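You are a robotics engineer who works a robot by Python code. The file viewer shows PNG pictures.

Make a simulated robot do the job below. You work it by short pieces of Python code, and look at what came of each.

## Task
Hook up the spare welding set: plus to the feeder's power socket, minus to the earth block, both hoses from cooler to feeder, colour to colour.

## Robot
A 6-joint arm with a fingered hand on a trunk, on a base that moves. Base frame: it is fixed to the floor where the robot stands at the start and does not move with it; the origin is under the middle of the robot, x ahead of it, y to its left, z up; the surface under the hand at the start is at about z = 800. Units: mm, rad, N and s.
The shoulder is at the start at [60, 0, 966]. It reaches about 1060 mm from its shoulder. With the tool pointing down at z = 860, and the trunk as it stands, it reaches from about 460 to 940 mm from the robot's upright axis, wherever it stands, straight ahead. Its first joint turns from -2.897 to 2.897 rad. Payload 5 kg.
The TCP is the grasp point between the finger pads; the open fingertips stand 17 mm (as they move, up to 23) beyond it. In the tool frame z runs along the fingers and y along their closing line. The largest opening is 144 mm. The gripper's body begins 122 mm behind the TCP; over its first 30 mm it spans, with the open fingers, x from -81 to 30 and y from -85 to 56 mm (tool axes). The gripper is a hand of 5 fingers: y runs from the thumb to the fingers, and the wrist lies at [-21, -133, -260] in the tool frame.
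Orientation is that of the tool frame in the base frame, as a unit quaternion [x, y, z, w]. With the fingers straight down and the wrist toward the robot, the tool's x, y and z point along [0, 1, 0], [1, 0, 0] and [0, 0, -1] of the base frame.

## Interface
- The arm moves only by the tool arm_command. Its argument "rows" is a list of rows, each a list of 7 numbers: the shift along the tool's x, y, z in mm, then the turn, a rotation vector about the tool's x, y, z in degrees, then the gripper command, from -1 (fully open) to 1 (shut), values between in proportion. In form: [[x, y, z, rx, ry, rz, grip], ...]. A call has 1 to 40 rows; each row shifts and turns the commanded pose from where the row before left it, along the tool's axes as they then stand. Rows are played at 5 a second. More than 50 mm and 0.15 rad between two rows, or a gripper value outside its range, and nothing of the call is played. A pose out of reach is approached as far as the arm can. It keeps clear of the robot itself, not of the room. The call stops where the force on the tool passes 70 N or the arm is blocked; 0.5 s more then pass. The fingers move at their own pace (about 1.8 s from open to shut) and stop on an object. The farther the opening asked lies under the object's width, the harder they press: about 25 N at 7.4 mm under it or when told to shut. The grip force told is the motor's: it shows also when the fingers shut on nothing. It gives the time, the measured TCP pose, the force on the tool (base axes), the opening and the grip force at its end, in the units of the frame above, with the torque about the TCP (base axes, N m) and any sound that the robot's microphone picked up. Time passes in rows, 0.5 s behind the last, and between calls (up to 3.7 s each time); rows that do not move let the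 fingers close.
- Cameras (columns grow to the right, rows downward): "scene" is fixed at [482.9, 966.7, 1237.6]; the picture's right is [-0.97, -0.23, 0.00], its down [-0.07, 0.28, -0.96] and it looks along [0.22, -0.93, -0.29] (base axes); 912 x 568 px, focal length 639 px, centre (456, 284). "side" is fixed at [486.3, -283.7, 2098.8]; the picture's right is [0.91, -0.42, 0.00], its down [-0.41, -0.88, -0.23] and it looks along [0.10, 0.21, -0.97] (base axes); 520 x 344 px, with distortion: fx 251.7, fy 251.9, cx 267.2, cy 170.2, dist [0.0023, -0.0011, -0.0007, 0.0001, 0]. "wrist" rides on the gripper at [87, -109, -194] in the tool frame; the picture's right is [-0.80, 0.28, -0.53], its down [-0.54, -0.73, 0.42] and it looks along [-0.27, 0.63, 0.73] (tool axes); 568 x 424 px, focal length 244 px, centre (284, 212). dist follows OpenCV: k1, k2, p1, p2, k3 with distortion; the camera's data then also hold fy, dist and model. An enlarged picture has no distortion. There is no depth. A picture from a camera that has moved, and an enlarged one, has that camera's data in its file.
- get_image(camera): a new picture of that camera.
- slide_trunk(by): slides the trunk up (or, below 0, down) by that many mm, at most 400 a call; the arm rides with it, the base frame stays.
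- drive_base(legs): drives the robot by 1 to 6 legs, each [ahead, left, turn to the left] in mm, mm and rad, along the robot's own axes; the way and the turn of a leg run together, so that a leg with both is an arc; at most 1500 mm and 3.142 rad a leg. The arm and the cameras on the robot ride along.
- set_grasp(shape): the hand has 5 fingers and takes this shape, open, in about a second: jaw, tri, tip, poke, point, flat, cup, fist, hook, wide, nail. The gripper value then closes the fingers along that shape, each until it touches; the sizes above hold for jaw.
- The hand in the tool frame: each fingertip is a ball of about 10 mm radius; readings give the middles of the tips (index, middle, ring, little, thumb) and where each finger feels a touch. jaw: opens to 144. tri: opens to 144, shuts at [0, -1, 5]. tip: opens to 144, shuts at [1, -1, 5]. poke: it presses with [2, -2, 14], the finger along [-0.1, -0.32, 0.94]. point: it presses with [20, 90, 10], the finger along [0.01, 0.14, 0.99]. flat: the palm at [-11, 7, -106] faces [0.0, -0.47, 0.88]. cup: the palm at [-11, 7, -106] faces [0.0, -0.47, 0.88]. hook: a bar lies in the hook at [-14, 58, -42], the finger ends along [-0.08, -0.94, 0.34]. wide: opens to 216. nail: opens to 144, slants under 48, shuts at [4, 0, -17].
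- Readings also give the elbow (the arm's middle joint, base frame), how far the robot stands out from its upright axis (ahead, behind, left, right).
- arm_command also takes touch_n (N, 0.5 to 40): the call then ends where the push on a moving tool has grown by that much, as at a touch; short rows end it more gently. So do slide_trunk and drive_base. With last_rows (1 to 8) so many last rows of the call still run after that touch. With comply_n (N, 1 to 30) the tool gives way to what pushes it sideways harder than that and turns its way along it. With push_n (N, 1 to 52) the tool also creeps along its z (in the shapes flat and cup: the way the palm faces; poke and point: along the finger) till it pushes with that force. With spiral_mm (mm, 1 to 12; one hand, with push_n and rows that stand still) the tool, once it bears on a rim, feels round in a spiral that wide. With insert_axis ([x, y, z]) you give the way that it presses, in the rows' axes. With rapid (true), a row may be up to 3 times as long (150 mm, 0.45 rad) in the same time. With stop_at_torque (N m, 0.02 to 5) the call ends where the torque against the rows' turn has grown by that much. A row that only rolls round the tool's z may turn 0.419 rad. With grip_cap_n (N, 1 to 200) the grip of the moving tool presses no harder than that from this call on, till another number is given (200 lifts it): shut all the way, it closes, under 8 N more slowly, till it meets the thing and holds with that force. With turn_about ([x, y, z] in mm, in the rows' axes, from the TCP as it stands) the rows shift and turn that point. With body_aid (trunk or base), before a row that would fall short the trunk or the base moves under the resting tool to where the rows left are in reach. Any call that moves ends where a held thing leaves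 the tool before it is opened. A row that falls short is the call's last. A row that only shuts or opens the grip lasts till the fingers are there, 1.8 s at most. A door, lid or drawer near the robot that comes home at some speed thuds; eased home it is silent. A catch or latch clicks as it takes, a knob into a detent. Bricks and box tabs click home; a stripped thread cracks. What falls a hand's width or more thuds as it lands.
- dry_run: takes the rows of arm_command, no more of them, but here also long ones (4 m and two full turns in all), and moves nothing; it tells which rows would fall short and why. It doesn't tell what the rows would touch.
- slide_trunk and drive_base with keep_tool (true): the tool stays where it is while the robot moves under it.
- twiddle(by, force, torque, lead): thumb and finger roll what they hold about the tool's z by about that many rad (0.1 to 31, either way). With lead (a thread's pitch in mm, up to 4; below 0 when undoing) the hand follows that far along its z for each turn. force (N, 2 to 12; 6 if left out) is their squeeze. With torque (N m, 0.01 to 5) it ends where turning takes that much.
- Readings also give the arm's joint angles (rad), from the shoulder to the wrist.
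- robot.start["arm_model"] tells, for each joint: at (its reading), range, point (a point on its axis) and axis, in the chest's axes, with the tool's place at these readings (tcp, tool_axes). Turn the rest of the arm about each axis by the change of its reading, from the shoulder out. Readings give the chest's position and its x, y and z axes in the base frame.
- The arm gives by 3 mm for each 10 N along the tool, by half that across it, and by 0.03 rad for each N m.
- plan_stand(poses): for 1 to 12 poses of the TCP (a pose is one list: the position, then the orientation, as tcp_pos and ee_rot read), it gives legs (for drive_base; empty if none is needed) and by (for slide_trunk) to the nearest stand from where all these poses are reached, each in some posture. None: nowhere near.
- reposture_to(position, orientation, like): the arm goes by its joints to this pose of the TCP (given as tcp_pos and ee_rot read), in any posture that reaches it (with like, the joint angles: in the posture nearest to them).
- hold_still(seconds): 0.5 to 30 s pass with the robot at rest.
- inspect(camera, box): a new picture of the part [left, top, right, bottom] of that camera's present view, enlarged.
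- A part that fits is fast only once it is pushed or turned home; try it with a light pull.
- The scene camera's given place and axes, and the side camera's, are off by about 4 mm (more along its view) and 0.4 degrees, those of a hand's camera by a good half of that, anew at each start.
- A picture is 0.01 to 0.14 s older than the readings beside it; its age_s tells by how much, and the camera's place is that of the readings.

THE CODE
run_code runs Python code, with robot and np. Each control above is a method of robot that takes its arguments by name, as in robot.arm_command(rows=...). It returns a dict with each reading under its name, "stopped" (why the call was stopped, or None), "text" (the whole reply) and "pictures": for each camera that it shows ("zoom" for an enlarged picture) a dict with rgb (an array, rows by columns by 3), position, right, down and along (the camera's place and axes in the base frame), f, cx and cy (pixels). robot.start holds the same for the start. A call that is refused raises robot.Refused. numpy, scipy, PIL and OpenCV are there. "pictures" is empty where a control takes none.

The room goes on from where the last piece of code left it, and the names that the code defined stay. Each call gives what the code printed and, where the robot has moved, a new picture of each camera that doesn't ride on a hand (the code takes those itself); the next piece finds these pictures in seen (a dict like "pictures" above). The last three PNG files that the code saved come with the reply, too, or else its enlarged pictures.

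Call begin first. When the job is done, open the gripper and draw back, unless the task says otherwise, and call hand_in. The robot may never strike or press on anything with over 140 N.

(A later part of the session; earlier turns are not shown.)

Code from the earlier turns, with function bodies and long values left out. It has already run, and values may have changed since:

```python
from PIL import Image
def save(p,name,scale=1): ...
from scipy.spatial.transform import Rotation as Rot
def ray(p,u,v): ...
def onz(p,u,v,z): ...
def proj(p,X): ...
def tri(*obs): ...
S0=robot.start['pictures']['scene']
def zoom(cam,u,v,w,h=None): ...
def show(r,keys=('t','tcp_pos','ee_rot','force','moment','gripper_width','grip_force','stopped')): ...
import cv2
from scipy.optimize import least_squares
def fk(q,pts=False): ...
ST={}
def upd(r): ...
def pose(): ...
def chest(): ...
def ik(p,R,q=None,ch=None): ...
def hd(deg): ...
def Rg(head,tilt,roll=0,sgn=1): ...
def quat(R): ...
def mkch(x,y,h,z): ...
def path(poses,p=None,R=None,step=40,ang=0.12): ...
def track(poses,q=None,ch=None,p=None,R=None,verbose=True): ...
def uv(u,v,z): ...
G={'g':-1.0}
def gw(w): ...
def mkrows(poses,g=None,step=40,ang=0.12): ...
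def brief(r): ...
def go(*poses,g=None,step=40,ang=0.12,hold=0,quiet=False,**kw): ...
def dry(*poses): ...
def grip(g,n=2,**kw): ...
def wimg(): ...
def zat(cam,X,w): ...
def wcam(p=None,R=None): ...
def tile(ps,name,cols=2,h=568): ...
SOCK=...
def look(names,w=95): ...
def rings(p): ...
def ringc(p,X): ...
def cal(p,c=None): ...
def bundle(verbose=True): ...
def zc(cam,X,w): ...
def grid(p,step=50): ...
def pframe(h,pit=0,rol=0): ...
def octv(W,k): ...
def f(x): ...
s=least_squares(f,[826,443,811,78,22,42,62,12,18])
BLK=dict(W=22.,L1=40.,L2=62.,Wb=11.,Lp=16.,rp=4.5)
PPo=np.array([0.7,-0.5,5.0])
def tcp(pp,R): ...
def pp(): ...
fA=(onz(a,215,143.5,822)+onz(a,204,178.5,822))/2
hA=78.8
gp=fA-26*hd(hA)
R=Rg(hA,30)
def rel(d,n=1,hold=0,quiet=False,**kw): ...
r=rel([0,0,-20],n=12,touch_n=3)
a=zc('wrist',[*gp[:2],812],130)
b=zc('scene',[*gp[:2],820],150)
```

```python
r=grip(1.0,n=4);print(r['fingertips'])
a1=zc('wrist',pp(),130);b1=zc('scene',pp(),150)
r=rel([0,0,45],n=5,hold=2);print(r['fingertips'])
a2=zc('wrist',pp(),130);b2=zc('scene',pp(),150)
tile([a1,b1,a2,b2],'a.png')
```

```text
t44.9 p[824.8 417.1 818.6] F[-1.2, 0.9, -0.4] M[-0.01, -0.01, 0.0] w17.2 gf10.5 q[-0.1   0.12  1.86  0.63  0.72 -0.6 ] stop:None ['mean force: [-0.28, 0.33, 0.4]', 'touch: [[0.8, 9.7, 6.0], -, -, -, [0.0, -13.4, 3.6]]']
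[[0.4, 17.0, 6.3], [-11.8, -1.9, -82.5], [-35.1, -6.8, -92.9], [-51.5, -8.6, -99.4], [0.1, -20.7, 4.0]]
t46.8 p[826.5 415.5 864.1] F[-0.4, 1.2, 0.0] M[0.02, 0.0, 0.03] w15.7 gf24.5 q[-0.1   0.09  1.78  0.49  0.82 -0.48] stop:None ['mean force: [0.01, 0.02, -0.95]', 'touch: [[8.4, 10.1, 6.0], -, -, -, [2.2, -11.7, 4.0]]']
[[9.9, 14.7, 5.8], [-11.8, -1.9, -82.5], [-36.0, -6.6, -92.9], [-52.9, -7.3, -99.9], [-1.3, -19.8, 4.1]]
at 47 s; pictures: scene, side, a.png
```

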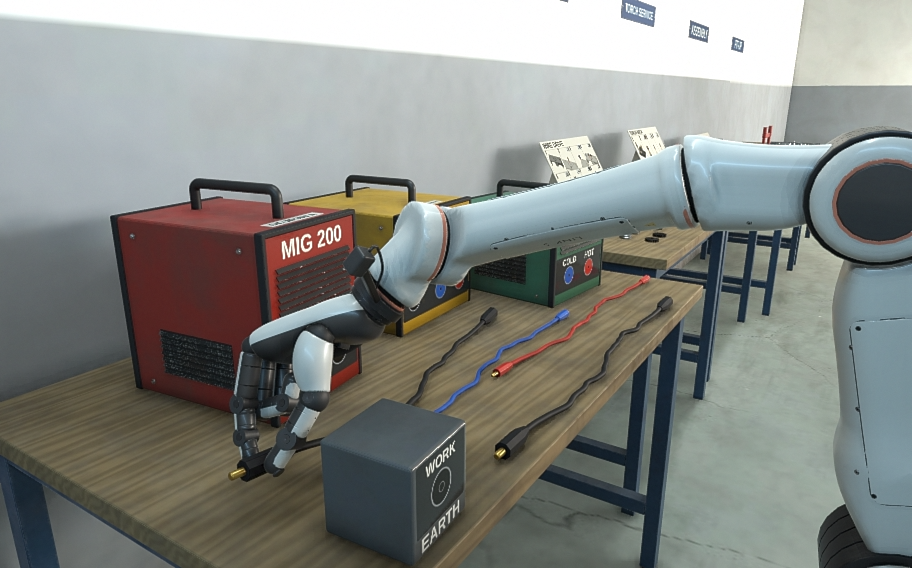

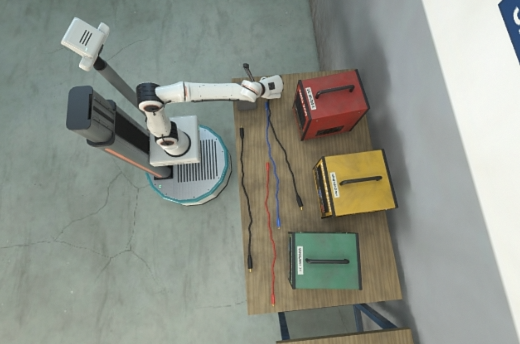

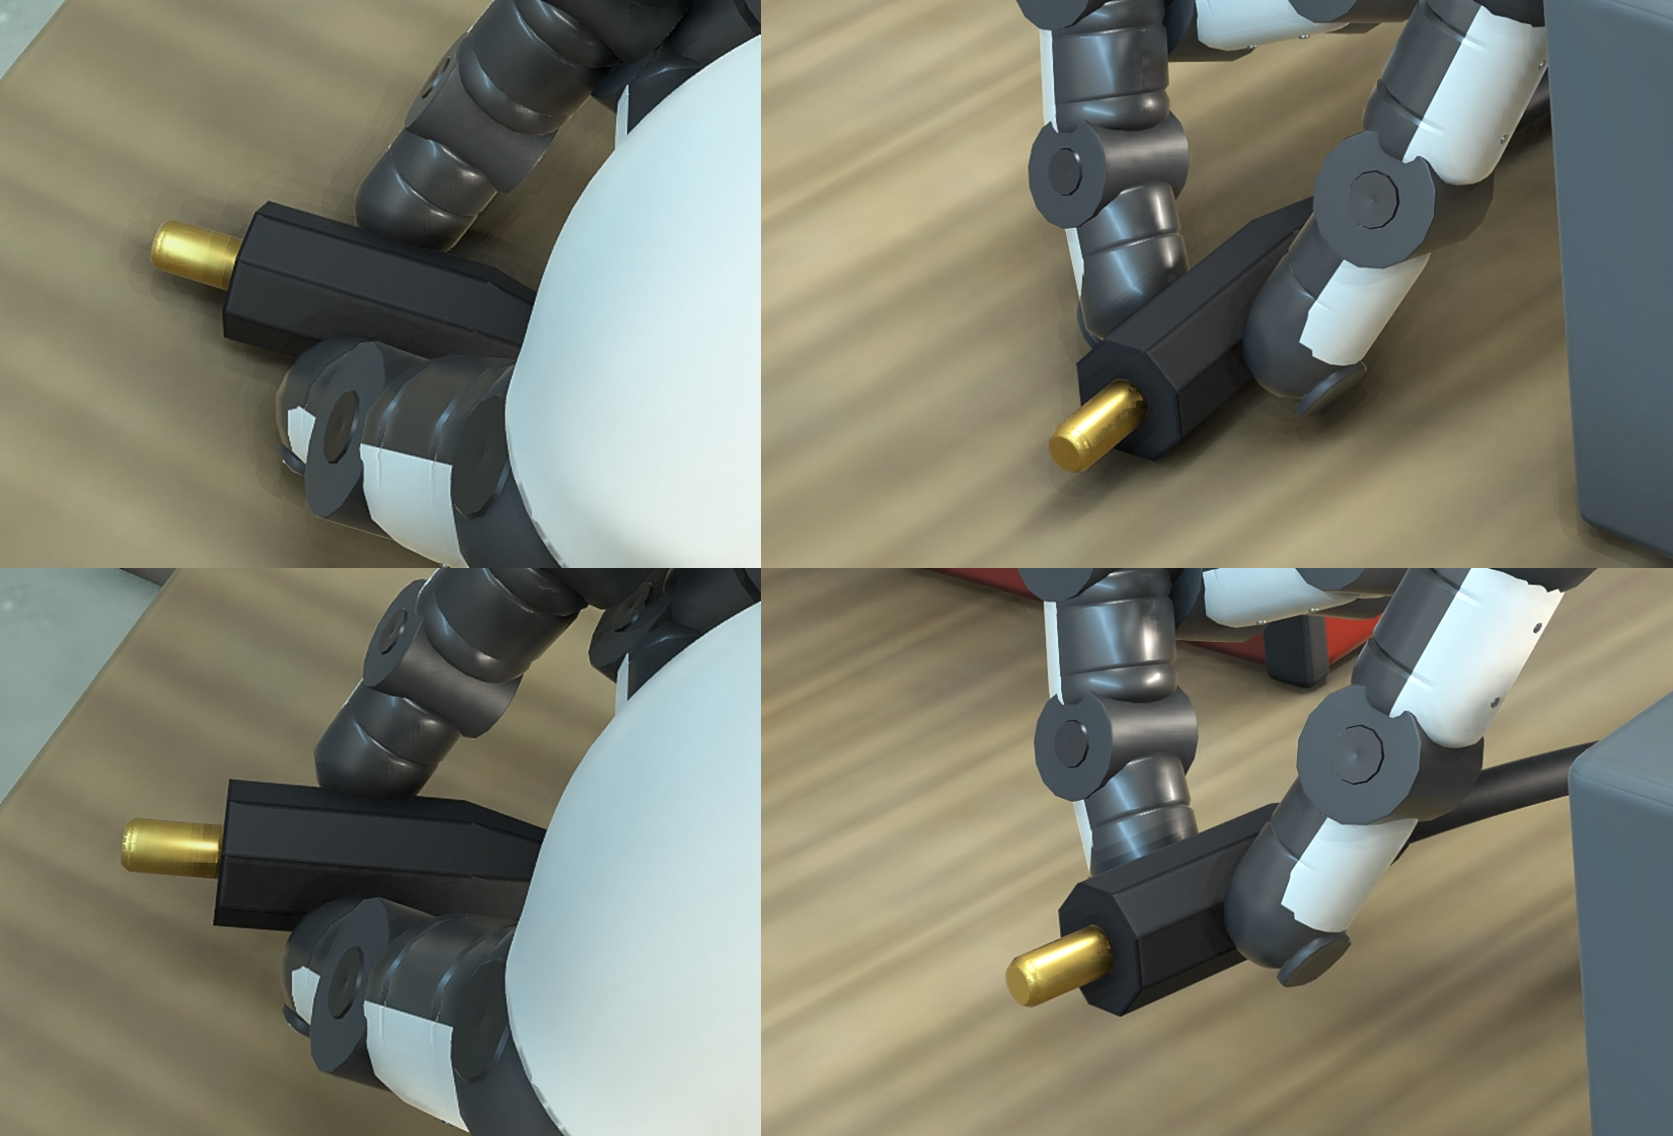

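```python
from scipy.ndimage import map_coordinates
from scipy.optimize import minimize
EX=np.array([1.,0,0])
def projn(p,X):
    q=X-p['position'];w=q@p['along'];return np.c_[p['cx']+p['f']*(q@p['right'])/w,p['cy']+p['f']*(q@p['down'])/w]
def medges(p,x,M,full=False,Lb=None):
    """visible model edge samples: points (px), normals, weights"""
    P=np.array(x[:3]);Rm=pframe(*x[3:6]);c=Rm.T@(p['position']-P);W=M['W'];segs=[]
    v=[octv(W,k) for k in range(8)];vis=[]
    for k in range(8):
        m=(v[k]+v[(k+1)%8])/2;vis.append((c-m)@m>0)
    Lb=Lb or M['L1'];front=c[0]>0
    for k in range(8):
        if vis[k] or vis[k-1]:
            segs.append((v[k],v[k]-EX*Lb,12,1.0 if vis[k]!=vis[k-1] else 0.5))
            if full: segs.append((v[k]-EX*M['L1'],octv(M['Wb'],k)-EX*M['L2'],6,0.5))
        if vis[k] or front: segs.append((v[k],v[(k+1)%8],4,0.8))
    cr=np.array([0,c[1],c[2]]);cr/=np.linalg.norm(cr);s=np.cross(EX,cr);rp=M['rp'];Lp=M['Lp'];ch=0.09*2*rp
    x0=3 if front else 3+abs(c[0])/np.hypot(c[1],c[2])*W/2
    for sg in(1,-1): segs.append((sg*s*rp+EX*x0,sg*s*rp+EX*(Lp-ch),8,2.0))
    an=np.linspace(-1.1,1.1,6);sg=-1 if c[0]>Lp else 1
    arc=[EX*Lp+(rp-ch)*(np.cos(t)*(cr if sg>0 else -cr)*1+np.sin(t)*s) for t in an]
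    if sg>0: arc=[EX*Lp+(rp-ch)*(-np.cos(t)*cr+np.sin(t)*s) for t in an]
    else: arc=[EX*Lp+(rp-ch)*(np.cos(t)*(-cr)*1+np.sin(t)*s) for t in an]
    if c[0]<=Lp: arc=[EX*Lp+(rp-ch)*(np.cos(t)*cr+np.sin(t)*s) for t in an]
    for i in range(5): segs.append((arc[i],arc[i+1],2,2.0))
    A=projn(p,P+np.array([q[0] for q in segs])@Rm.T);B=projn(p,P+np.array([q[1] for q in segs])@Rm.T)
    pts=[];ns=[];ws=[]
    for a_,b_,q in zip(A,B,segs):
        t=(np.arange(q[2])+.5)/q[2];d=b_-a_;n=np.array([-d[1],d[0]])/(np.linalg.norm(d)+1e-9)
        pts.append(a_+t[:,None]*d);ns.append(np.tile(n,(q[2],1)));ws.append(np.full(q[2],q[3]))
    return np.vstack(pts),np.vstack(ns),np.concatenate(ws),(A,B)
def overlay(p,x,M,sock=None,sc=1):
    im=cv2.resize(p['rgb'],None,fx=sc,fy=sc,interpolation=cv2.INTER_CUBIC)
    im=(255*(im/255.)**0.75).astype(np.uint8)
    pts,_,_,_=medges(p,x,M,full=True)
    for q in pts: cv2.circle(im,(int(q[0]*sc*8),int(q[1]*sc*8)),8,(0,255,0),-1,cv2.LINE_AA,3)
    if sock is not None: cv2.drawMarker(im,tuple(int(v*sc) for v in proj(p,sock)),(255,0,255),cv2.MARKER_CROSS,10)
    return im
def gradmaps(p,sig):
    im=np.sqrt(p['rgb'].astype(np.float32)/255+0.01)*100;im=cv2.GaussianBlur(im,(0,0),sig)
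    return cv2.Sobel(im,cv2.CV_32F,1,0,ksize=3)/8*sig,cv2.Sobel(im,cv2.CV_32F,0,1,ksize=3)/8*sig
def fitplug(ps,x0,M,free=(0,1,2,3,4,5),rng=(5,3,2,1,0.6),shift=True,Lb=None):
    """edge fit; every picture after the first may shift by a little (calibration)"""
    x=np.array(x0,float);sh=np.zeros((len(ps),2));free=list(free)
    for rr in rng:
      for it in range(2):
        data=[]
        for j,p in enumerate(ps):
            s=p['f']/((x[:3]-p['position'])@p['along'])
            gx,gy=p.setdefault('gm',gradmaps(p,1.2)) if 'gm' not in p else p['gm']
            pts,ns,ws,_=medges(p,x,M,Lb=Lb);pts=pts+sh[j]*s
            t=np.arange(-rr*s,rr*s+.01,0.5);Q=pts[:,None,:]+t[None,:,None]*ns[:,None,:]-0.5
            g=np.sqrt(sum((map_coordinates(gx[...,c],[Q[...,1],Q[...,0]],order=1)*ns[:,:1]+map_coordinates(gy[...,c],[Q[...,1],Q[...,0]],order=1)*ns[:,1:])**2 for c in range(3)))
            k=(np.sqrt(g)*np.exp(-0.5*(t/(rr*s*0.9))**2)).argmax(1);gm=g[np.arange(len(k)),k]
            data.append((pts+t[k][:,None]*ns,ns,ws*np.clip(gm/4,0,1),s,len(pts)))
        def f(y):
            xx=x.copy();xx[free]=y[:len(free)];ss=y[len(free):].reshape(-1,2);res=[]
            for j,(p,(tg,ns,w,s,n)) in enumerate(zip(ps,data)):
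                q=medges(p,xx,M,Lb=Lb)[0]
                if len(q)!=n: q=tg+10
                res.append(((q+ss[j]*s-tg)*ns).sum(1)/s*np.sqrt(w))
            pr=ss*np.array([[30.]]+[[0.15 if shift else 30.]]*(len(ps)-1))
            return np.concatenate(res+[pr.ravel(),(xx-x)[free]*0.03])
        so=least_squares(f,np.r_[x[free],sh.ravel()],loss='cauchy',f_scale=max(0.15,rr*0.25),max_nfev=12,diff_step=None)
        x[free]=so.x[:len(free)];sh=so.x[len(free):].reshape(-1,2)
    return x,sh,float(np.median(np.abs(so.fun)))
import time;t0=time.time()
tip=tri((a2,124*568/761,(845-568)*568/761),(b2,1019-761,982-568));print(tip)
fc=tri((a2,205*568/761,(848-568)*568/761),(b2,1095-761,945-568));print(fc)
d=tip[0]-fc[0];x0=np.r_[tip[0]-16*d/np.linalg.norm(d),88,5,0]
x,sh,e=fitplug([a2,b2],x0,BLK);print(x,sh,e,time.time()-t0)
tile([overlay(a2,x,BLK,sc=2),overlay(b2,x,BLK,sc=1.5)],'a.png',h=800)
```

```text
(array([830.  , 463.03, 862.44]), array([6.73, 6.73]))
(array([827.89, 448.76, 862.24]), array([3.52, 3.52]))
[830.02 448.05 861.79  95.05  21.89   1.25] [[ 0.    0.  ]
 [-0.05 -0.66]] 0.04791925175752734 2.1467463970184326
at 47 s; pictures: none, as the robot has not moved
```

View /workdir/runs/start0/a.png

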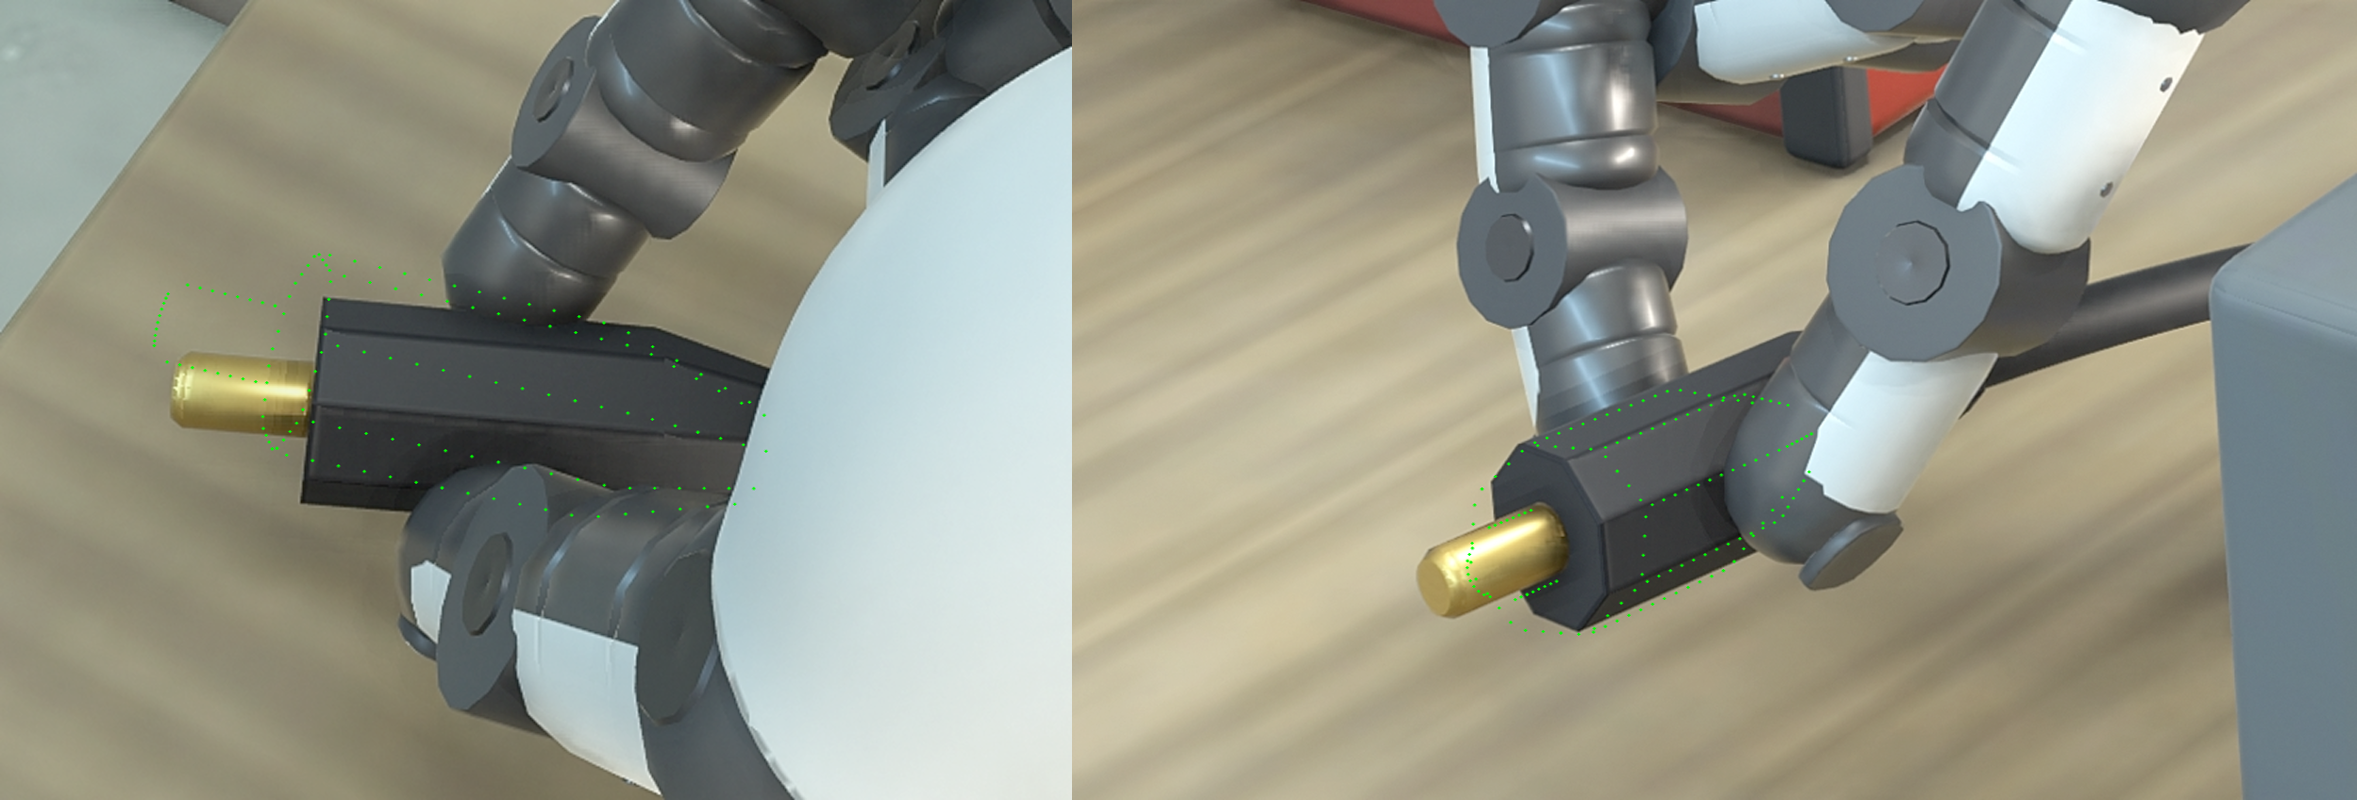

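```python
r=upd(robot.hold_still(seconds=1));brief(r);print(r['fingertips'])
a3=zc('wrist',pp(),130);b3=zc('scene',pp(),150);c3=zc('side',pp(),90)
tile([a3,b3,c3],'a.png',cols=3)
for p in(a2,a3,b2,b3): print({k:v for k,v in p.items() if k in('position','along','cx','cy','f','age_s')})
```

```text
t48.4 p[826.5 415.2 864. ] F[0.1, 0.9, -2.0] M[0.05, -0.04, 0.03] w16.1 gf24.5 q[-0.1   0.09  1.78  0.49  0.82 -0.49] stop:None ['mean force: [0.07, -0.05, -0.98]', 'touch: [[2.4, 10.3, 4.9], -, -, -, [4.7, -12.7, 3.4]]']
[[1.7, 16.2, 5.4], [-11.8, -1.9, -82.5], [-36.0, -6.6, -92.9], [-52.9, -7.3, -99.9], [5.4, -20.3, 3.3]]
{'position': array([ 718.84,  416.3 , 1077.32]), 'along': array([ 0.63,  0.01, -0.77]), 'f': 1066.4, 'cx': 314.1, 'cy': -23.1, 'age_s': 0.051}
{'position': array([ 718.74,  416.01, 1077.22]), 'along': array([ 0.63,  0.01, -0.77]), 'f': 1066.4, 'cx': 314.1, 'cy': -23.1, 'age_s': 0.049}
{'position': array([ 483.26,  961.16, 1241.78]), 'along': array([ 0.22, -0.93, -0.29]), 'f': 3883.6, 'cx': 1631.3, 'cy': -756.3, 'age_s': 0.047}
{'position': array([ 483.26,  961.16, 1241.78]), 'along': array([ 0.22, -0.93, -0.29]), 'f': 3883.6, 'cx': 1630.0, 'cy': -756.3, 'age_s': 0.044}
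at 48 s; pictures: scene, side
```

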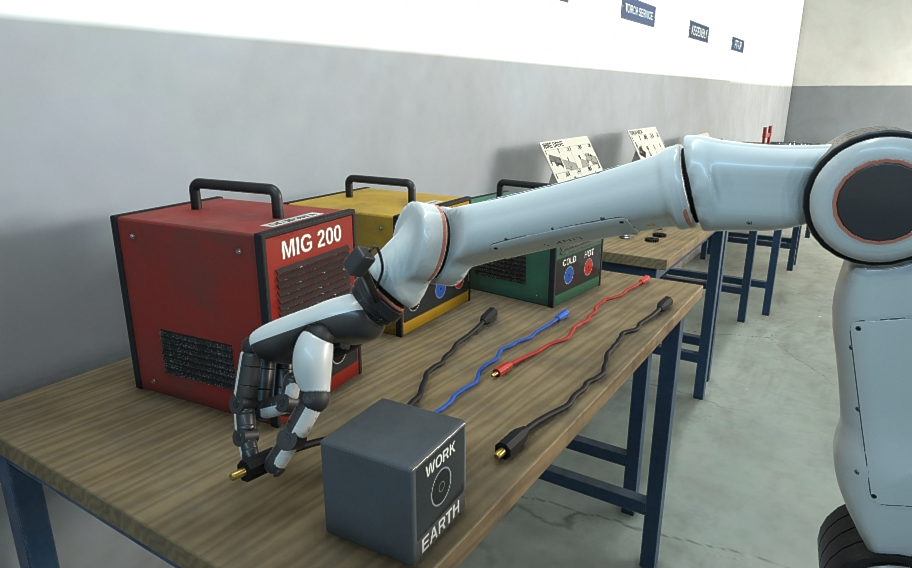

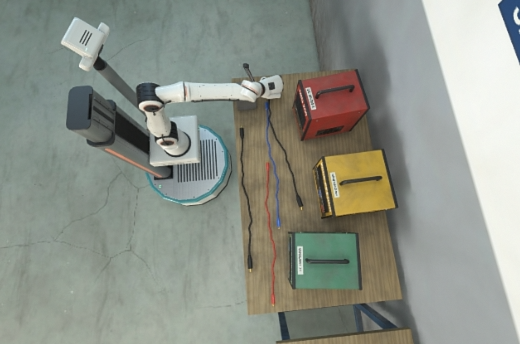

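```python
def tile(ps,name,cols=2,h=568):
    ims=[p['rgb'] if isinstance(p,dict) else p for p in ps]
    ims=[cv2.resize(i,(int(round(i.shape[1]*h/i.shape[0])),h),interpolation=cv2.INTER_CUBIC) if i.shape[0]!=h else i for i in ims]
    rows=[np.hstack(ims[i:i+cols]) for i in range(0,len(ims),cols)];Wm=max(r.shape[1] for r in rows)
    im=np.vstack([np.pad(r,((0,0),(0,Wm-r.shape[1]),(0,0))) for r in rows]);s=min(1,1900/max(im.shape[:2]))
    if s<1: im=cv2.resize(im,None,fx=s,fy=s,interpolation=cv2.INTER_AREA);print('tile scaled',s)
    Image.fromarray(im).save(name)
ims=[a3]
for i in range(3):
    r=upd(robot.hold_still(seconds=0.5));print(r['t'],r['grip_force'],r['fingertips'][0],r['fingertips'][4]);ims.append(zc('wrist',pp(),130))
r=grip(1.0,n=3,grip_cap_n=14)
for i in range(4):
    r=upd(robot.hold_still(seconds=0.5));print(r['t'],r['grip_force'],r['fingertips'][0],r['fingertips'][4]);ims.append(zc('wrist',pp(),130))
tile(ims,'a.png',cols=4,h=340)
```

```text
48.9 24.9 [1.7, 16.2, 5.4] [5.1, -20.1, 4.6]
49.9 25.5 [1.7, 16.2, 5.4] [3.3, -20.1, 4.0]
50.4 24.3 [1.7, 16.2, 5.4] [0.3, -20.4, 3.5]
t51.4 p[826.5 415.2 864. ] F[-0.5, 1.2, -0.7] M[0.0, 0.0, -0.02] w16.9 gf14.2 q[-0.1   0.09  1.78  0.49  0.82 -0.48] stop:None ['mean force: [0.1, 0.57, -0.59]', 'touch: [[0.6, 9.4, 4.7], -, -, -, [0.6, -12.6, 3.4]]']
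51.9 14.1 [0.8, 15.4, 5.7] [-0.7, -21.0, 4.1]
52.4 13.9 [0.8, 15.4, 5.7] [-0.7, -21.0, 4.1]
52.9 14.3 [0.8, 15.4, 5.7] [-0.7, -21.0, 4.1]
53.4 13.7 [0.8, 15.4, 5.7] [-0.7, -21.0, 4.1]
at 53 s; pictures: scene, side, a.png
```

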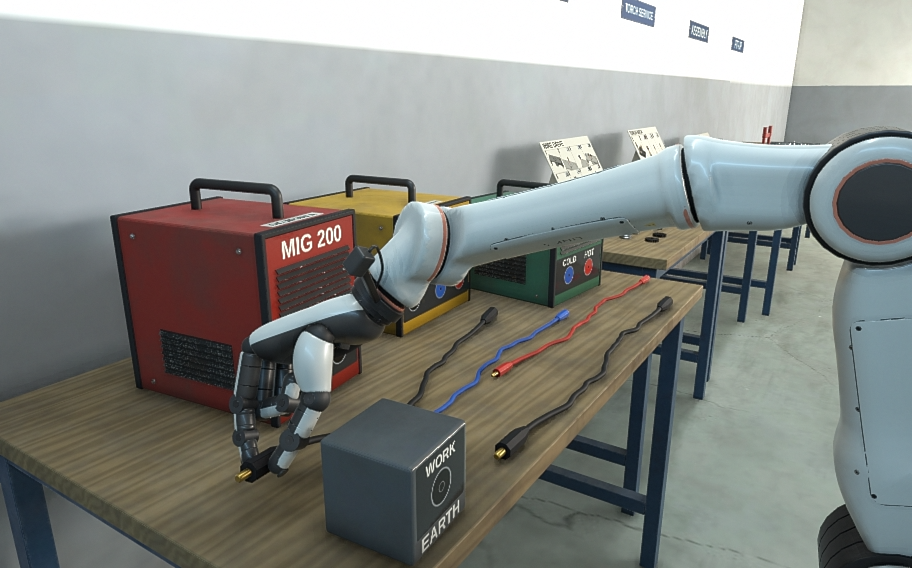

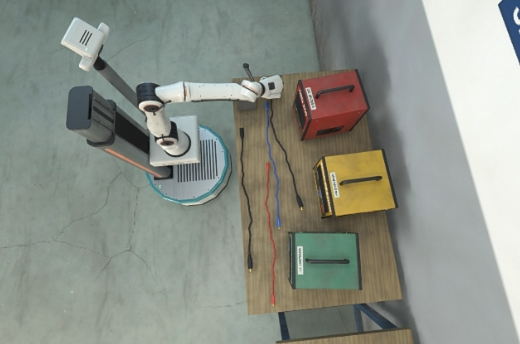

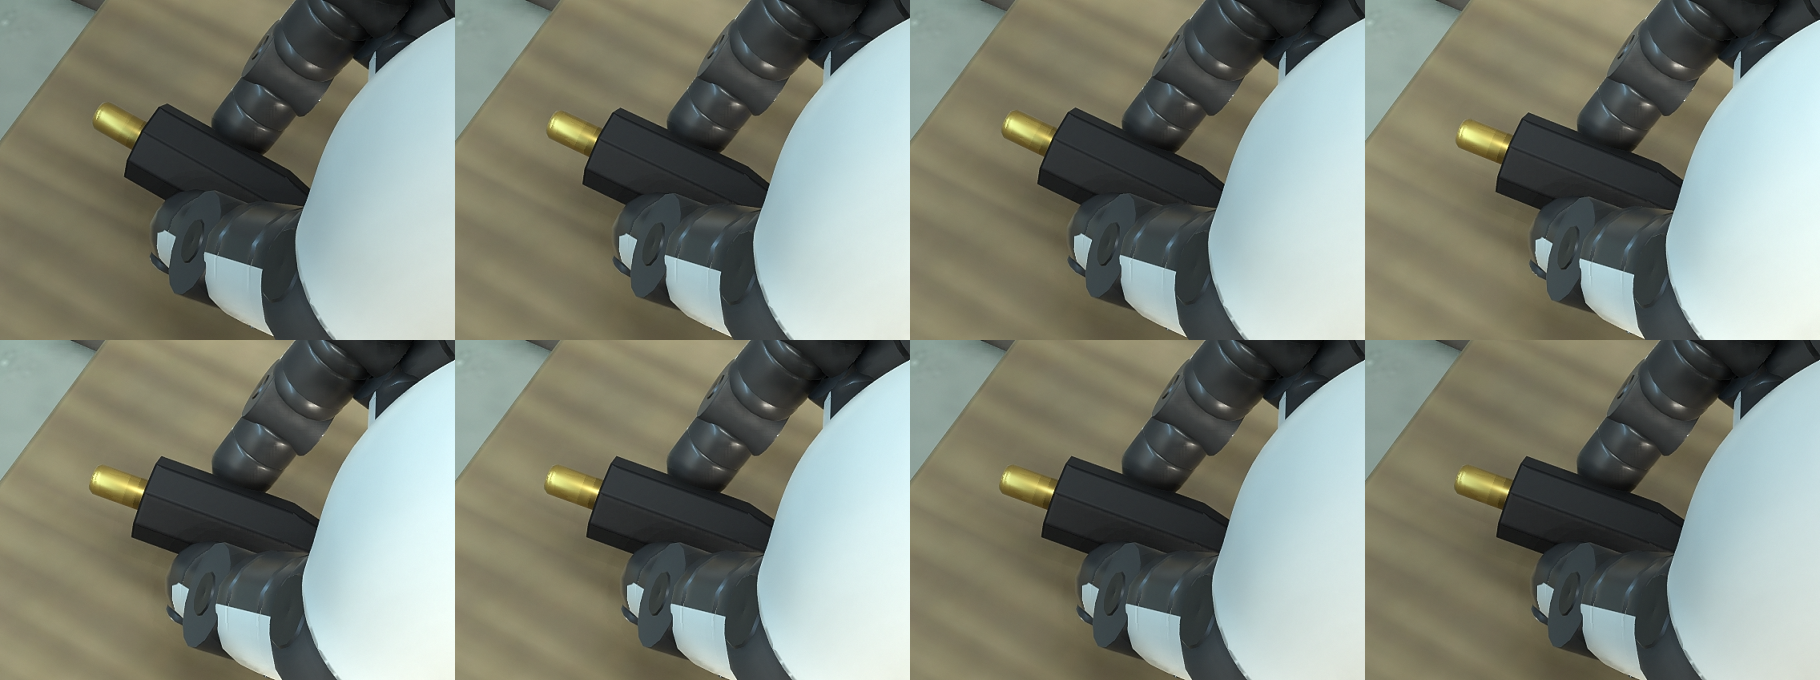

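```python
HEAD=dict(plus=-12.9,minus=-12.9,power=-16.8,fcold=-16.8,fhot=-16.8,ccold=-25.,chot=-25.,earth=-16.)
a=zc('wrist',pp(),130);b=zc('scene',pp(),150)
x,sh,e=fitplug([a,b],np.r_[pp()+26*hd(78.8)-[0,0,3],78.8,0,0],BLK);print(x,sh,e)
def inhand(x):
    p,R=pose();return R.T@(x[:3]-p),R.T@pframe(*x[3:6])
def fromhand(H,pr=None):
    p,R=pr or pose();e=Rot.from_matrix(R@H[1]).as_euler('ZYX',degrees=True);return np.r_[p+R@H[0],e[0],-e[1],e[2]]
H=inhand(x);print(H[0])
o=[overlay(a,x,BLK),overlay(b,x,BLK)]
S=SOCK['plus'];h=HEAD['plus']
tg=[tcp([815,370,880],Rg(60,30)),tcp([800,290,880],Rg(20,30)),tcp(S-hd(h)*(25+42)+[0,0,3],Rg(h,30))]
track(tg)
go(*tg,step=15,ang=0.07,hold=3)
r=ST['last'];print(r['fingertips'])
a=zc('wrist',pp()+25*hd(h),130);b=zc('scene',pp()+25*hd(h),150)
x,sh,e=fitplug([a,b],fromhand(H),BLK);print(fromhand(H),x,sh,e)
tile(o+[overlay(a,x,BLK,S),overlay(b,x,BLK,S)],'a.png')
```

```text
[829.28 401.19 838.92  77.26   3.7    1.51] [[  0.    -0.  ]
 [-24.36   7.72]] 0.049308431618278414
[-23.85   5.62  15.08]
q [-0.29  0.16  0.    1.7  -1.2   1.27  1.92] max dq 0.42 err 0.0
t58.9 p[820.5 217.6 863.3] F[0.2, -0.7, -0.8] M[-0.03, 0.01, 0.06] w17.9 gf14.0 q[-0.29  0.16  1.71 -1.22  1.26  1.94] stop:None ['mean force: [0.43, -0.09, -0.73]', 'touch: [[1.6, 8.8, 5.2], -, -, -, [1.3, -13.2, 3.7]]']
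[[2.0, 15.9, 6.6], [-11.8, -1.9, -82.5], [-36.0, -6.6, -92.9], [-52.9, -7.3, -99.9], [0.8, -20.3, 4.2]]
[806.65 214.85 838.24 -14.37   4.44   0.77] [804.18 211.89 832.98 -13.69   2.06  -1.55] [[-0.   -0.  ]
 [-8.46 -6.13]] 0.029156801569394687
at 59 s; pictures: scene, side, a.png
```

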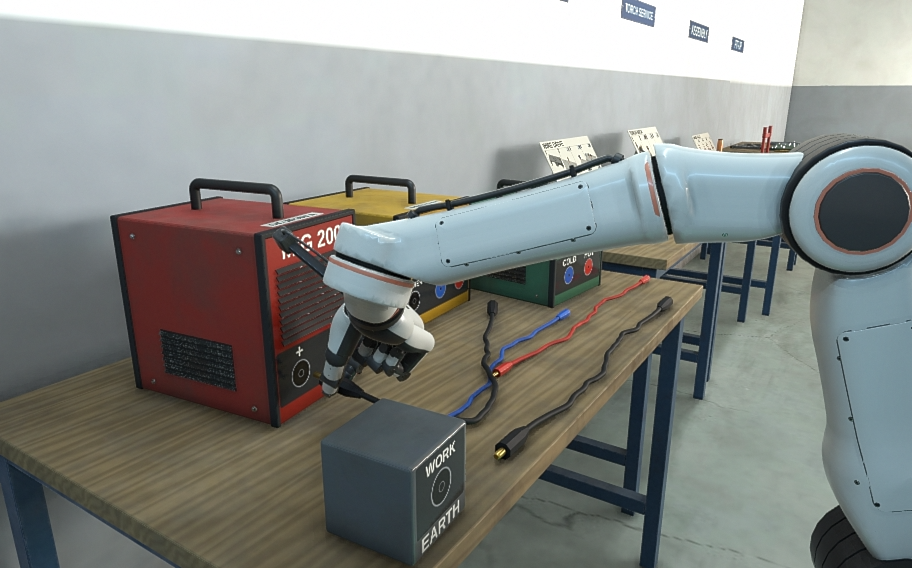

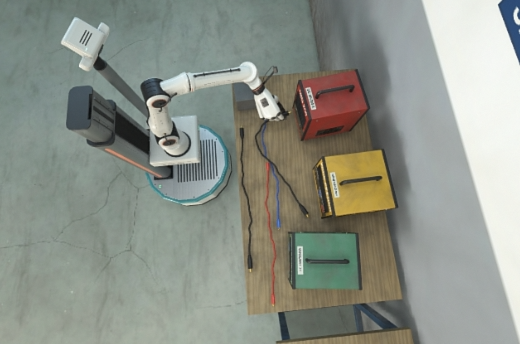

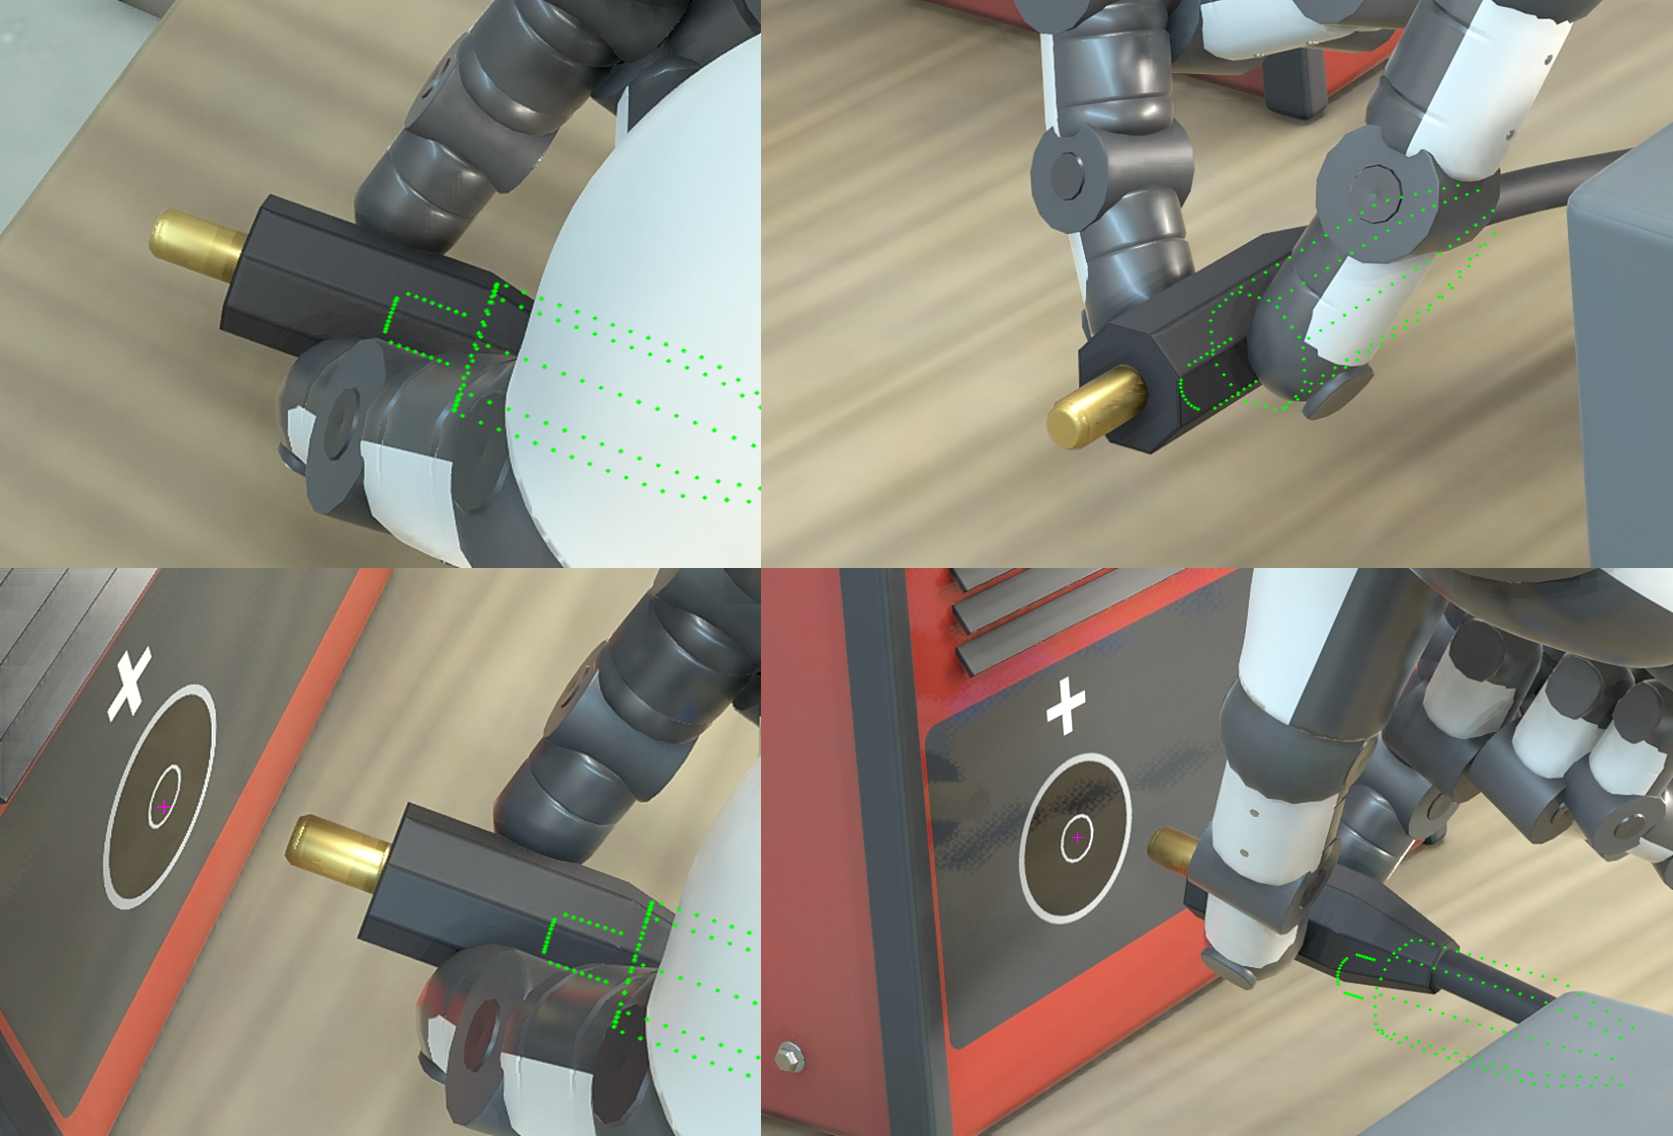

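```python
def msegs(p,x,M,full=False,Lb=None):
    P=np.array(x[:3]);Rm=pframe(*x[3:6]);c=Rm.T@(p['position']-P);W=M['W'];segs=[]
    v=[octv(W,k) for k in range(8)];vis=[]
    for k in range(8):
        m=(v[k]+v[(k+1)%8])/2;vis.append((c-m)@m>0)
    Lb=Lb or M['L1'];front=c[0]>0
    for k in range(8):
        if vis[k] or vis[k-1]:
            segs.append((v[k],v[k]-EX*Lb,12,1.0 if vis[k]!=vis[k-1] else 0.5))
            segs.append((v[k]-EX*M['L1'],octv(M['Wb'],k)-EX*M['L2'],6,0.5))
        if vis[k] or front: segs.append((v[k],v[(k+1)%8],4,0.8))
    cr=np.array([0,c[1],c[2]]);cr/=np.linalg.norm(cr);s=np.cross(EX,cr);rp=M['rp'];Lp=M['Lp'];ch=0.2*rp
    x0=2 if front else min(2+abs(c[0])/np.hypot(c[1],c[2])*W/2,Lp*0.6)
    for sg in(1,-1): segs.append((sg*s*rp+EX*x0,sg*s*rp+EX*(Lp-ch),8,2.0))
    sg=1 if c[0]<=Lp else -1
    arc=[EX*Lp+(rp-ch)*(np.cos(t)*cr*sg+np.sin(t)*s) for t in np.linspace(-1.1,1.1,6)]
    for i in range(5): segs.append((arc[i],arc[i+1],2,2.0))
    X=[];D=[];w=[]
    for a_,b_,n,wt in segs:
        t=(np.arange(n)+.5)/n;X.append(a_+t[:,None]*(b_-a_));D.append(np.tile((b_-a_)/np.linalg.norm(b_-a_),(n,1)));w.append(np.full(n,wt))
    return np.vstack(X),np.vstack(D),np.concatenate(w)
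def mproj(p,x,X): return projn(p,np.array(x[:3])+X@pframe(*x[3:6]).T)
def overlay(p,x,M,sock=None,sc=1,sh=(0,0)):
    im=cv2.resize(p['rgb'],None,fx=sc,fy=sc,interpolation=cv2.INTER_CUBIC);im=(255*(im/255.)**0.75).astype(np.uint8)
    s=p['f']/((x[:3]-p['position'])@p['along'])
    for q in mproj(p,x,msegs(p,x,M)[0])+np.array(sh)*s: cv2.circle(im,(int((q[0]*sc-.5)*8),int((q[1]*sc-.5)*8)),6,(0,255,0),-1,cv2.LINE_AA,3)
    if sock is not None: cv2.drawMarker(im,tuple(int(v*sc) for v in proj(p,sock)),(255,0,255),cv2.MARKER_CROSS,10)
    return im
def fitplug(ps,x0,M,free=(0,1,2,3,4,5),rng=(4,4,3,3,2,2,1.2,1.2,0.7,0.7,0.5),shw=0.3,Lb=None):
    x=np.array(x0,float);n=len(ps);sh=np.zeros((n,2));free=list(free);nf=len(free)
    for p in ps:
        if 'gm' not in p: p['gm']=gradmaps(p,1.2)
    for rr in rng:
        Js=[];rs=[];Ws=[]
        for j,p in enumerate(ps):
            s=p['f']/((x[:3]-p['position'])@p['along']);gx,gy=p['gm']
            X,D,ws=msegs(p,x,M,Lb=Lb);q0=mproj(p,x,X);d=mproj(p,x,X+D*.1)-q0;ns=np.c_[-d[:,1],d[:,0]];ns/=np.linalg.norm(ns,axis=1)[:,None]
            pts=q0+sh[j]*s;t=np.arange(-rr*s,rr*s+.01,0.33);Q=pts[:,None,:]+t[None,:,None]*ns[:,None,:]-0.5
            g=np.sqrt(sum((map_coordinates(gx[...,c],[Q[...,1],Q[...,0]],order=1)*ns[:,:1]+map_coordinates(gy[...,c],[Q[...,1],Q[...,0]],order=1)*ns[:,1:])**2 for c in range(3)))
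            k=(g*np.exp(-0.5*(t/(rr*s*0.8))**2)).argmax(1);gm=g[np.arange(len(k)),k]
            J=np.zeros((len(X),nf+2*n))
            for i,fi in enumerate(free):
                xx=x.copy();xx[fi]+=0.01;J[:,i]=((mproj(p,xx,X)-q0)*ns).sum(1)/0.01/s
            J[:,nf+2*j:nf+2*j+2]=ns
            Js.append(J);rs.append(t[k]/s);Ws.append(ws*np.clip(gm/5,0,1)**1.5)
        J=np.vstack(Js);r_=np.concatenate(rs);W=np.concatenate(Ws);dx=np.zeros(nf+2*n)
        lam=np.r_[[0.02 if fi<3 else 0.004 for fi in free],[1e4,1e4],[shw]*(2*n-2)]
        for it in range(8):
            w=W/(1+((r_-J@dx)/max(0.15,rr*(1.0 if it<2 else 0.3)))**2)
            dx=np.linalg.solve(J.T@(J*w[:,None])+np.diag(lam),J.T@(w*r_)-lam*np.r_[np.zeros(nf),sh.ravel()])
        x[free]+=dx[:nf];sh+=dx[nf:].reshape(-1,2)
    return x,sh,float((W*(np.abs(r_-J@dx)<0.2)).sum())
def bestfit(ps,x0,M,n=8,sig=(1.5,1.5,1.5,4,5,6),**kw):
    rs=np.random.RandomState(0);out=[fitplug(ps,np.array(x0)+(rs.randn(6)*sig*np.isin(range(6),kw.get('free',range(6))) if i else 0),M,**kw) for i in range(n)]
    return max(out,key=lambda o:o[2]-2*np.abs(o[1]).sum())
t0=time.time()
x,sh,e=bestfit([a,b],np.r_[pp()+26*hd(h),h,5,0],BLK);print(x,sh,e,time.time()-t0,pp())
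tile([overlay(a,x,BLK,S,2),overlay(b,x,BLK,S,1.5,sh[1])],'a.png',h=640)
```

```text
[849.19 210.92 858.35 -10.14  11.84   1.96] [[ 0.   -0.  ]
 [-0.63  0.46]] 152.97017828743924 2.3207755088806152 [823.67 217.37 859.34]
at 59 s; pictures: a.png
```

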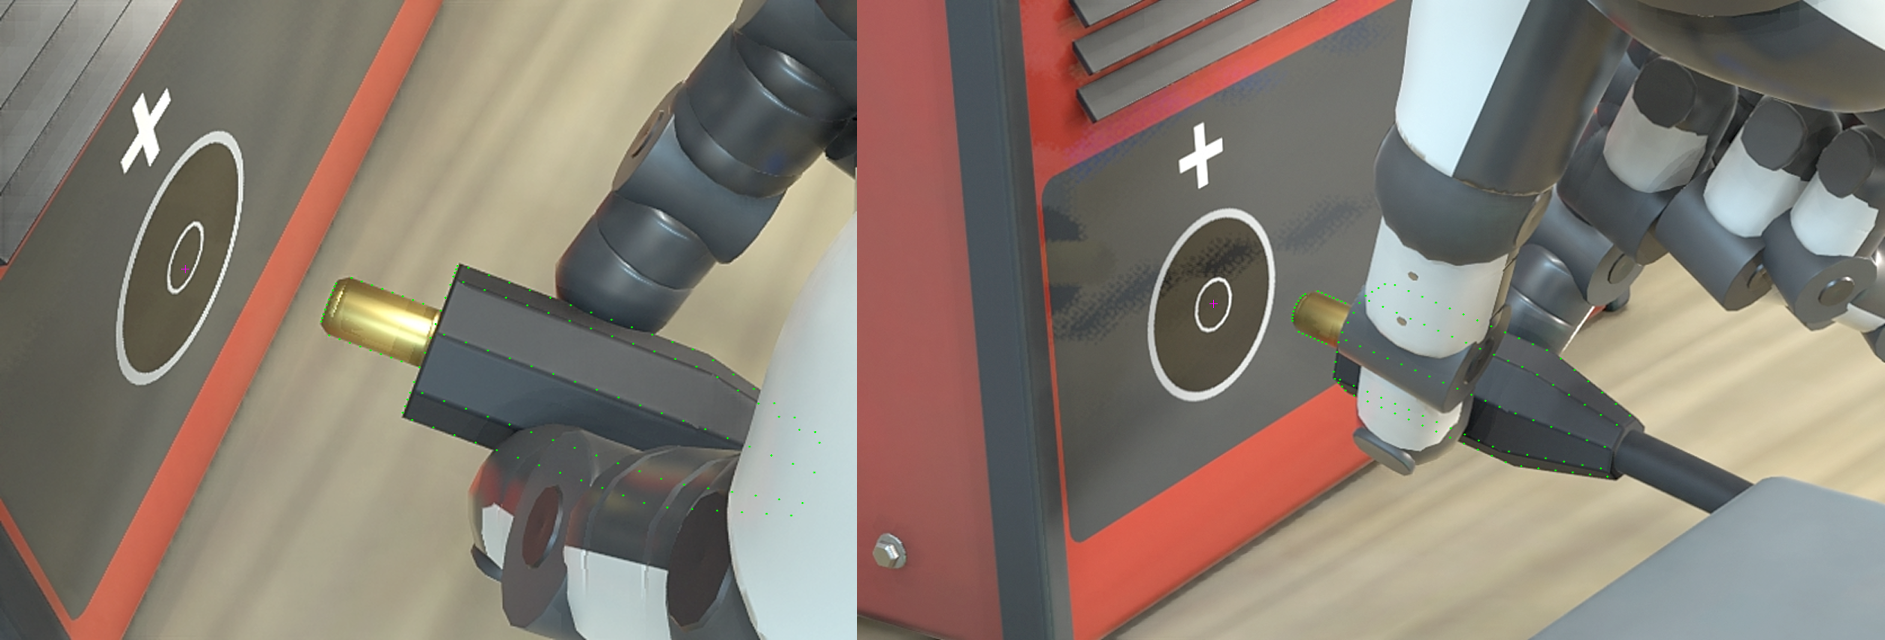

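```python
RR={}
def sframe(n): return pframe(HEAD[n])
def ringalign(p,n,rng=7,rad=None):
    """shift picture's principal point so that the socket projects onto the seen outer ring"""
    S=SOCK[n];F=sframe(n);s=p['f']/((S-p['position'])@p['along'])
    g=cv2.GaussianBlur(p['rgb'].min(axis=2).astype(np.float32),(0,0),1.0)
    k=int(max(7,3.5*s))|1;th=np.minimum(cv2.morphologyEx(g,cv2.MORPH_TOPHAT,cv2.getStructuringElement(cv2.MORPH_ELLIPSE,(k,k))),70)
    an=np.linspace(0,2*np.pi,120,endpoint=False)
    def circ(r): return projn(p,S+np.c_[0*an,r*np.cos(an),r*np.sin(an)]@F.T)-0.5
    best=None;th1=cv2.GaussianBlur(th,(0,0),max(1,0.35*s))
    for r in ([rad or RR[n]] if (rad or n in RR) else np.arange(14,24,0.5)):
        q=circ(r);d=np.arange(-rng,rng+.01,0.4)*s;dx,dy=np.meshgrid(d,d)
        v=map_coordinates(th1,[q[:,1,None]+dy.ravel(),q[:,0,None]+dx.ravel()],order=1).mean(0);i=v.argmax()
        if best is None or v[i]>best[0]: best=(v[i],dx.ravel()[i],dy.ravel()[i],r)
    fr=not(rad or n in RR)
    def cost(y):
        q=circ(y[2] if fr else best[3]);return -map_coordinates(th1,[q[:,1]+y[1],q[:,0]+y[0]],order=1).mean()
    o=minimize(cost,best[1:],method='Nelder-Mead',options=dict(initial_simplex=np.array(best[1:])+np.vstack([np.zeros(3),np.diag([1,1,.2])])))
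    q=dict(p);q['cx']=p['cx']+o.x[0];q['cy']=p['cy']+o.x[1];q['ring']=(o.x[0]/s,o.x[1]/s,o.x[2] if fr else best[3],-o.fun)
    return q
print(ringalign(a,'plus')['ring'],ringalign(b,'plus')['ring'])
RR['plus']=RR['minus']=(ringalign(a,'plus')['ring'][2]+ringalign(b,'plus')['ring'][2])/2
CUR={'H':inhand(x),'M':BLK}
def meas(n,cams=('wrist','scene'),name='a.png',nfit=4,pic=True,w=None,**kw):
    M=CUR['M'];x0=fromhand(CUR['H']);S=SOCK[n];F=sframe(n)
    tip0=x0[:3]+pframe(*x0[3:6])[:,0]*M['Lp'];C=(S+x0[:3]-F[:,0]*15)/2
    w=w or dict(wrist=130,scene=152*1000/np.linalg.norm(S-S0['position'])*1.0,side=87)
    ps=[zc(c,C,max(w[c],{'wrist':95,'scene':110,'side':87}[c])) for c in cams];ps=[ringalign(p,n) if p['cam']!='side' else p for p in ps]
    x,sh,e=bestfit(ps,x0,M,n=nfit,shw=3,**kw);tip=x[:3]+pframe(*x[3:6])[:,0]*M['Lp'];t=F.T@(tip-S)
    CUR.update(H=inhand(x),x=x,t=t,ps=ps)
    print(f"tip(fwd,left,up) {t} dyaw {x[3]-HEAD[n]:.1f} pitch {x[4]:.1f} roll {x[5]:.1f} | pinch {F.T@(pp()-S)} | sh {sh[1:].ravel()} score {e:.0f} rings",[np.round(p['ring'],1) for p in ps if 'ring' in p])
    if pic: tile([overlay(p,x,M,S,640/p['rgb'].shape[0],s_) for p,s_ in zip(ps,sh)],name,h=640)
    return x,t
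def aim(n,fwd,R=None,off=(0,0)):
    """hand pose that puts the held pin's tip at fwd from the socket face, on its axis"""
    R=pose()[1] if R is None else R;H=CUR['H'];tl=H[0]+H[1][:,0]*CUR['M']['Lp']
    return SOCK[n]+sframe(n)@np.array([fwd,off[0],off[1]])-R@tl,R
x,t=meas('plus')
go(aim('plus',-6,Rg(h-2.5,24)),step=8,ang=0.05,hold=3)
x,t=meas('plus')
```

```text
(np.float64(-0.131471661652308), np.float64(-1.8989592617415352), np.float64(19.29688603575198), np.float64(60.560302734375)) (np.float64(-0.2473828840202836), np.float64(0.09972452106384104), np.float64(19.285794299702484), np.float64(67.62672424316406))
tip(fwd,left,up) [-25.95   2.87   5.41] dyaw 2.5 pitch 11.4 roll 2.2 | pinch [-66.81   0.66   2.65] | sh [ 0.04 -0.02] score 163 rings [array([-0.1, -1.9, 19.3, 60. ]), array([-0.2,  0.1, 19.3, 67.9])]
t60.2 p[839.9 210.5 862.6] F[0.2, 0.1, -1.1] M[-0.02, -0.03, 0.03] w17.9 gf14.6 q[-0.28  0.3   1.49 -1.19  1.45  1.74] stop:None ['mean force: [0.28, 0.26, -0.66]', 'touch: [[1.4, 8.5, 5.3], -, -, -, [0.6, -13.5, 4.3]]']
tip(fwd,left,up) [-5.45 -0.81 -0.39] dyaw 0.4 pitch 5.6 roll 2.5 | pinch [-46.77  -2.04   1.62] | sh [ 0.05 -0.02] score 155 rings [array([ 0.1, -0.3, 19.3, 35.6]), array([-0.2,  0.1, 19.3, 52.5])]
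at 60 s; pictures: scene, side, a.png
```

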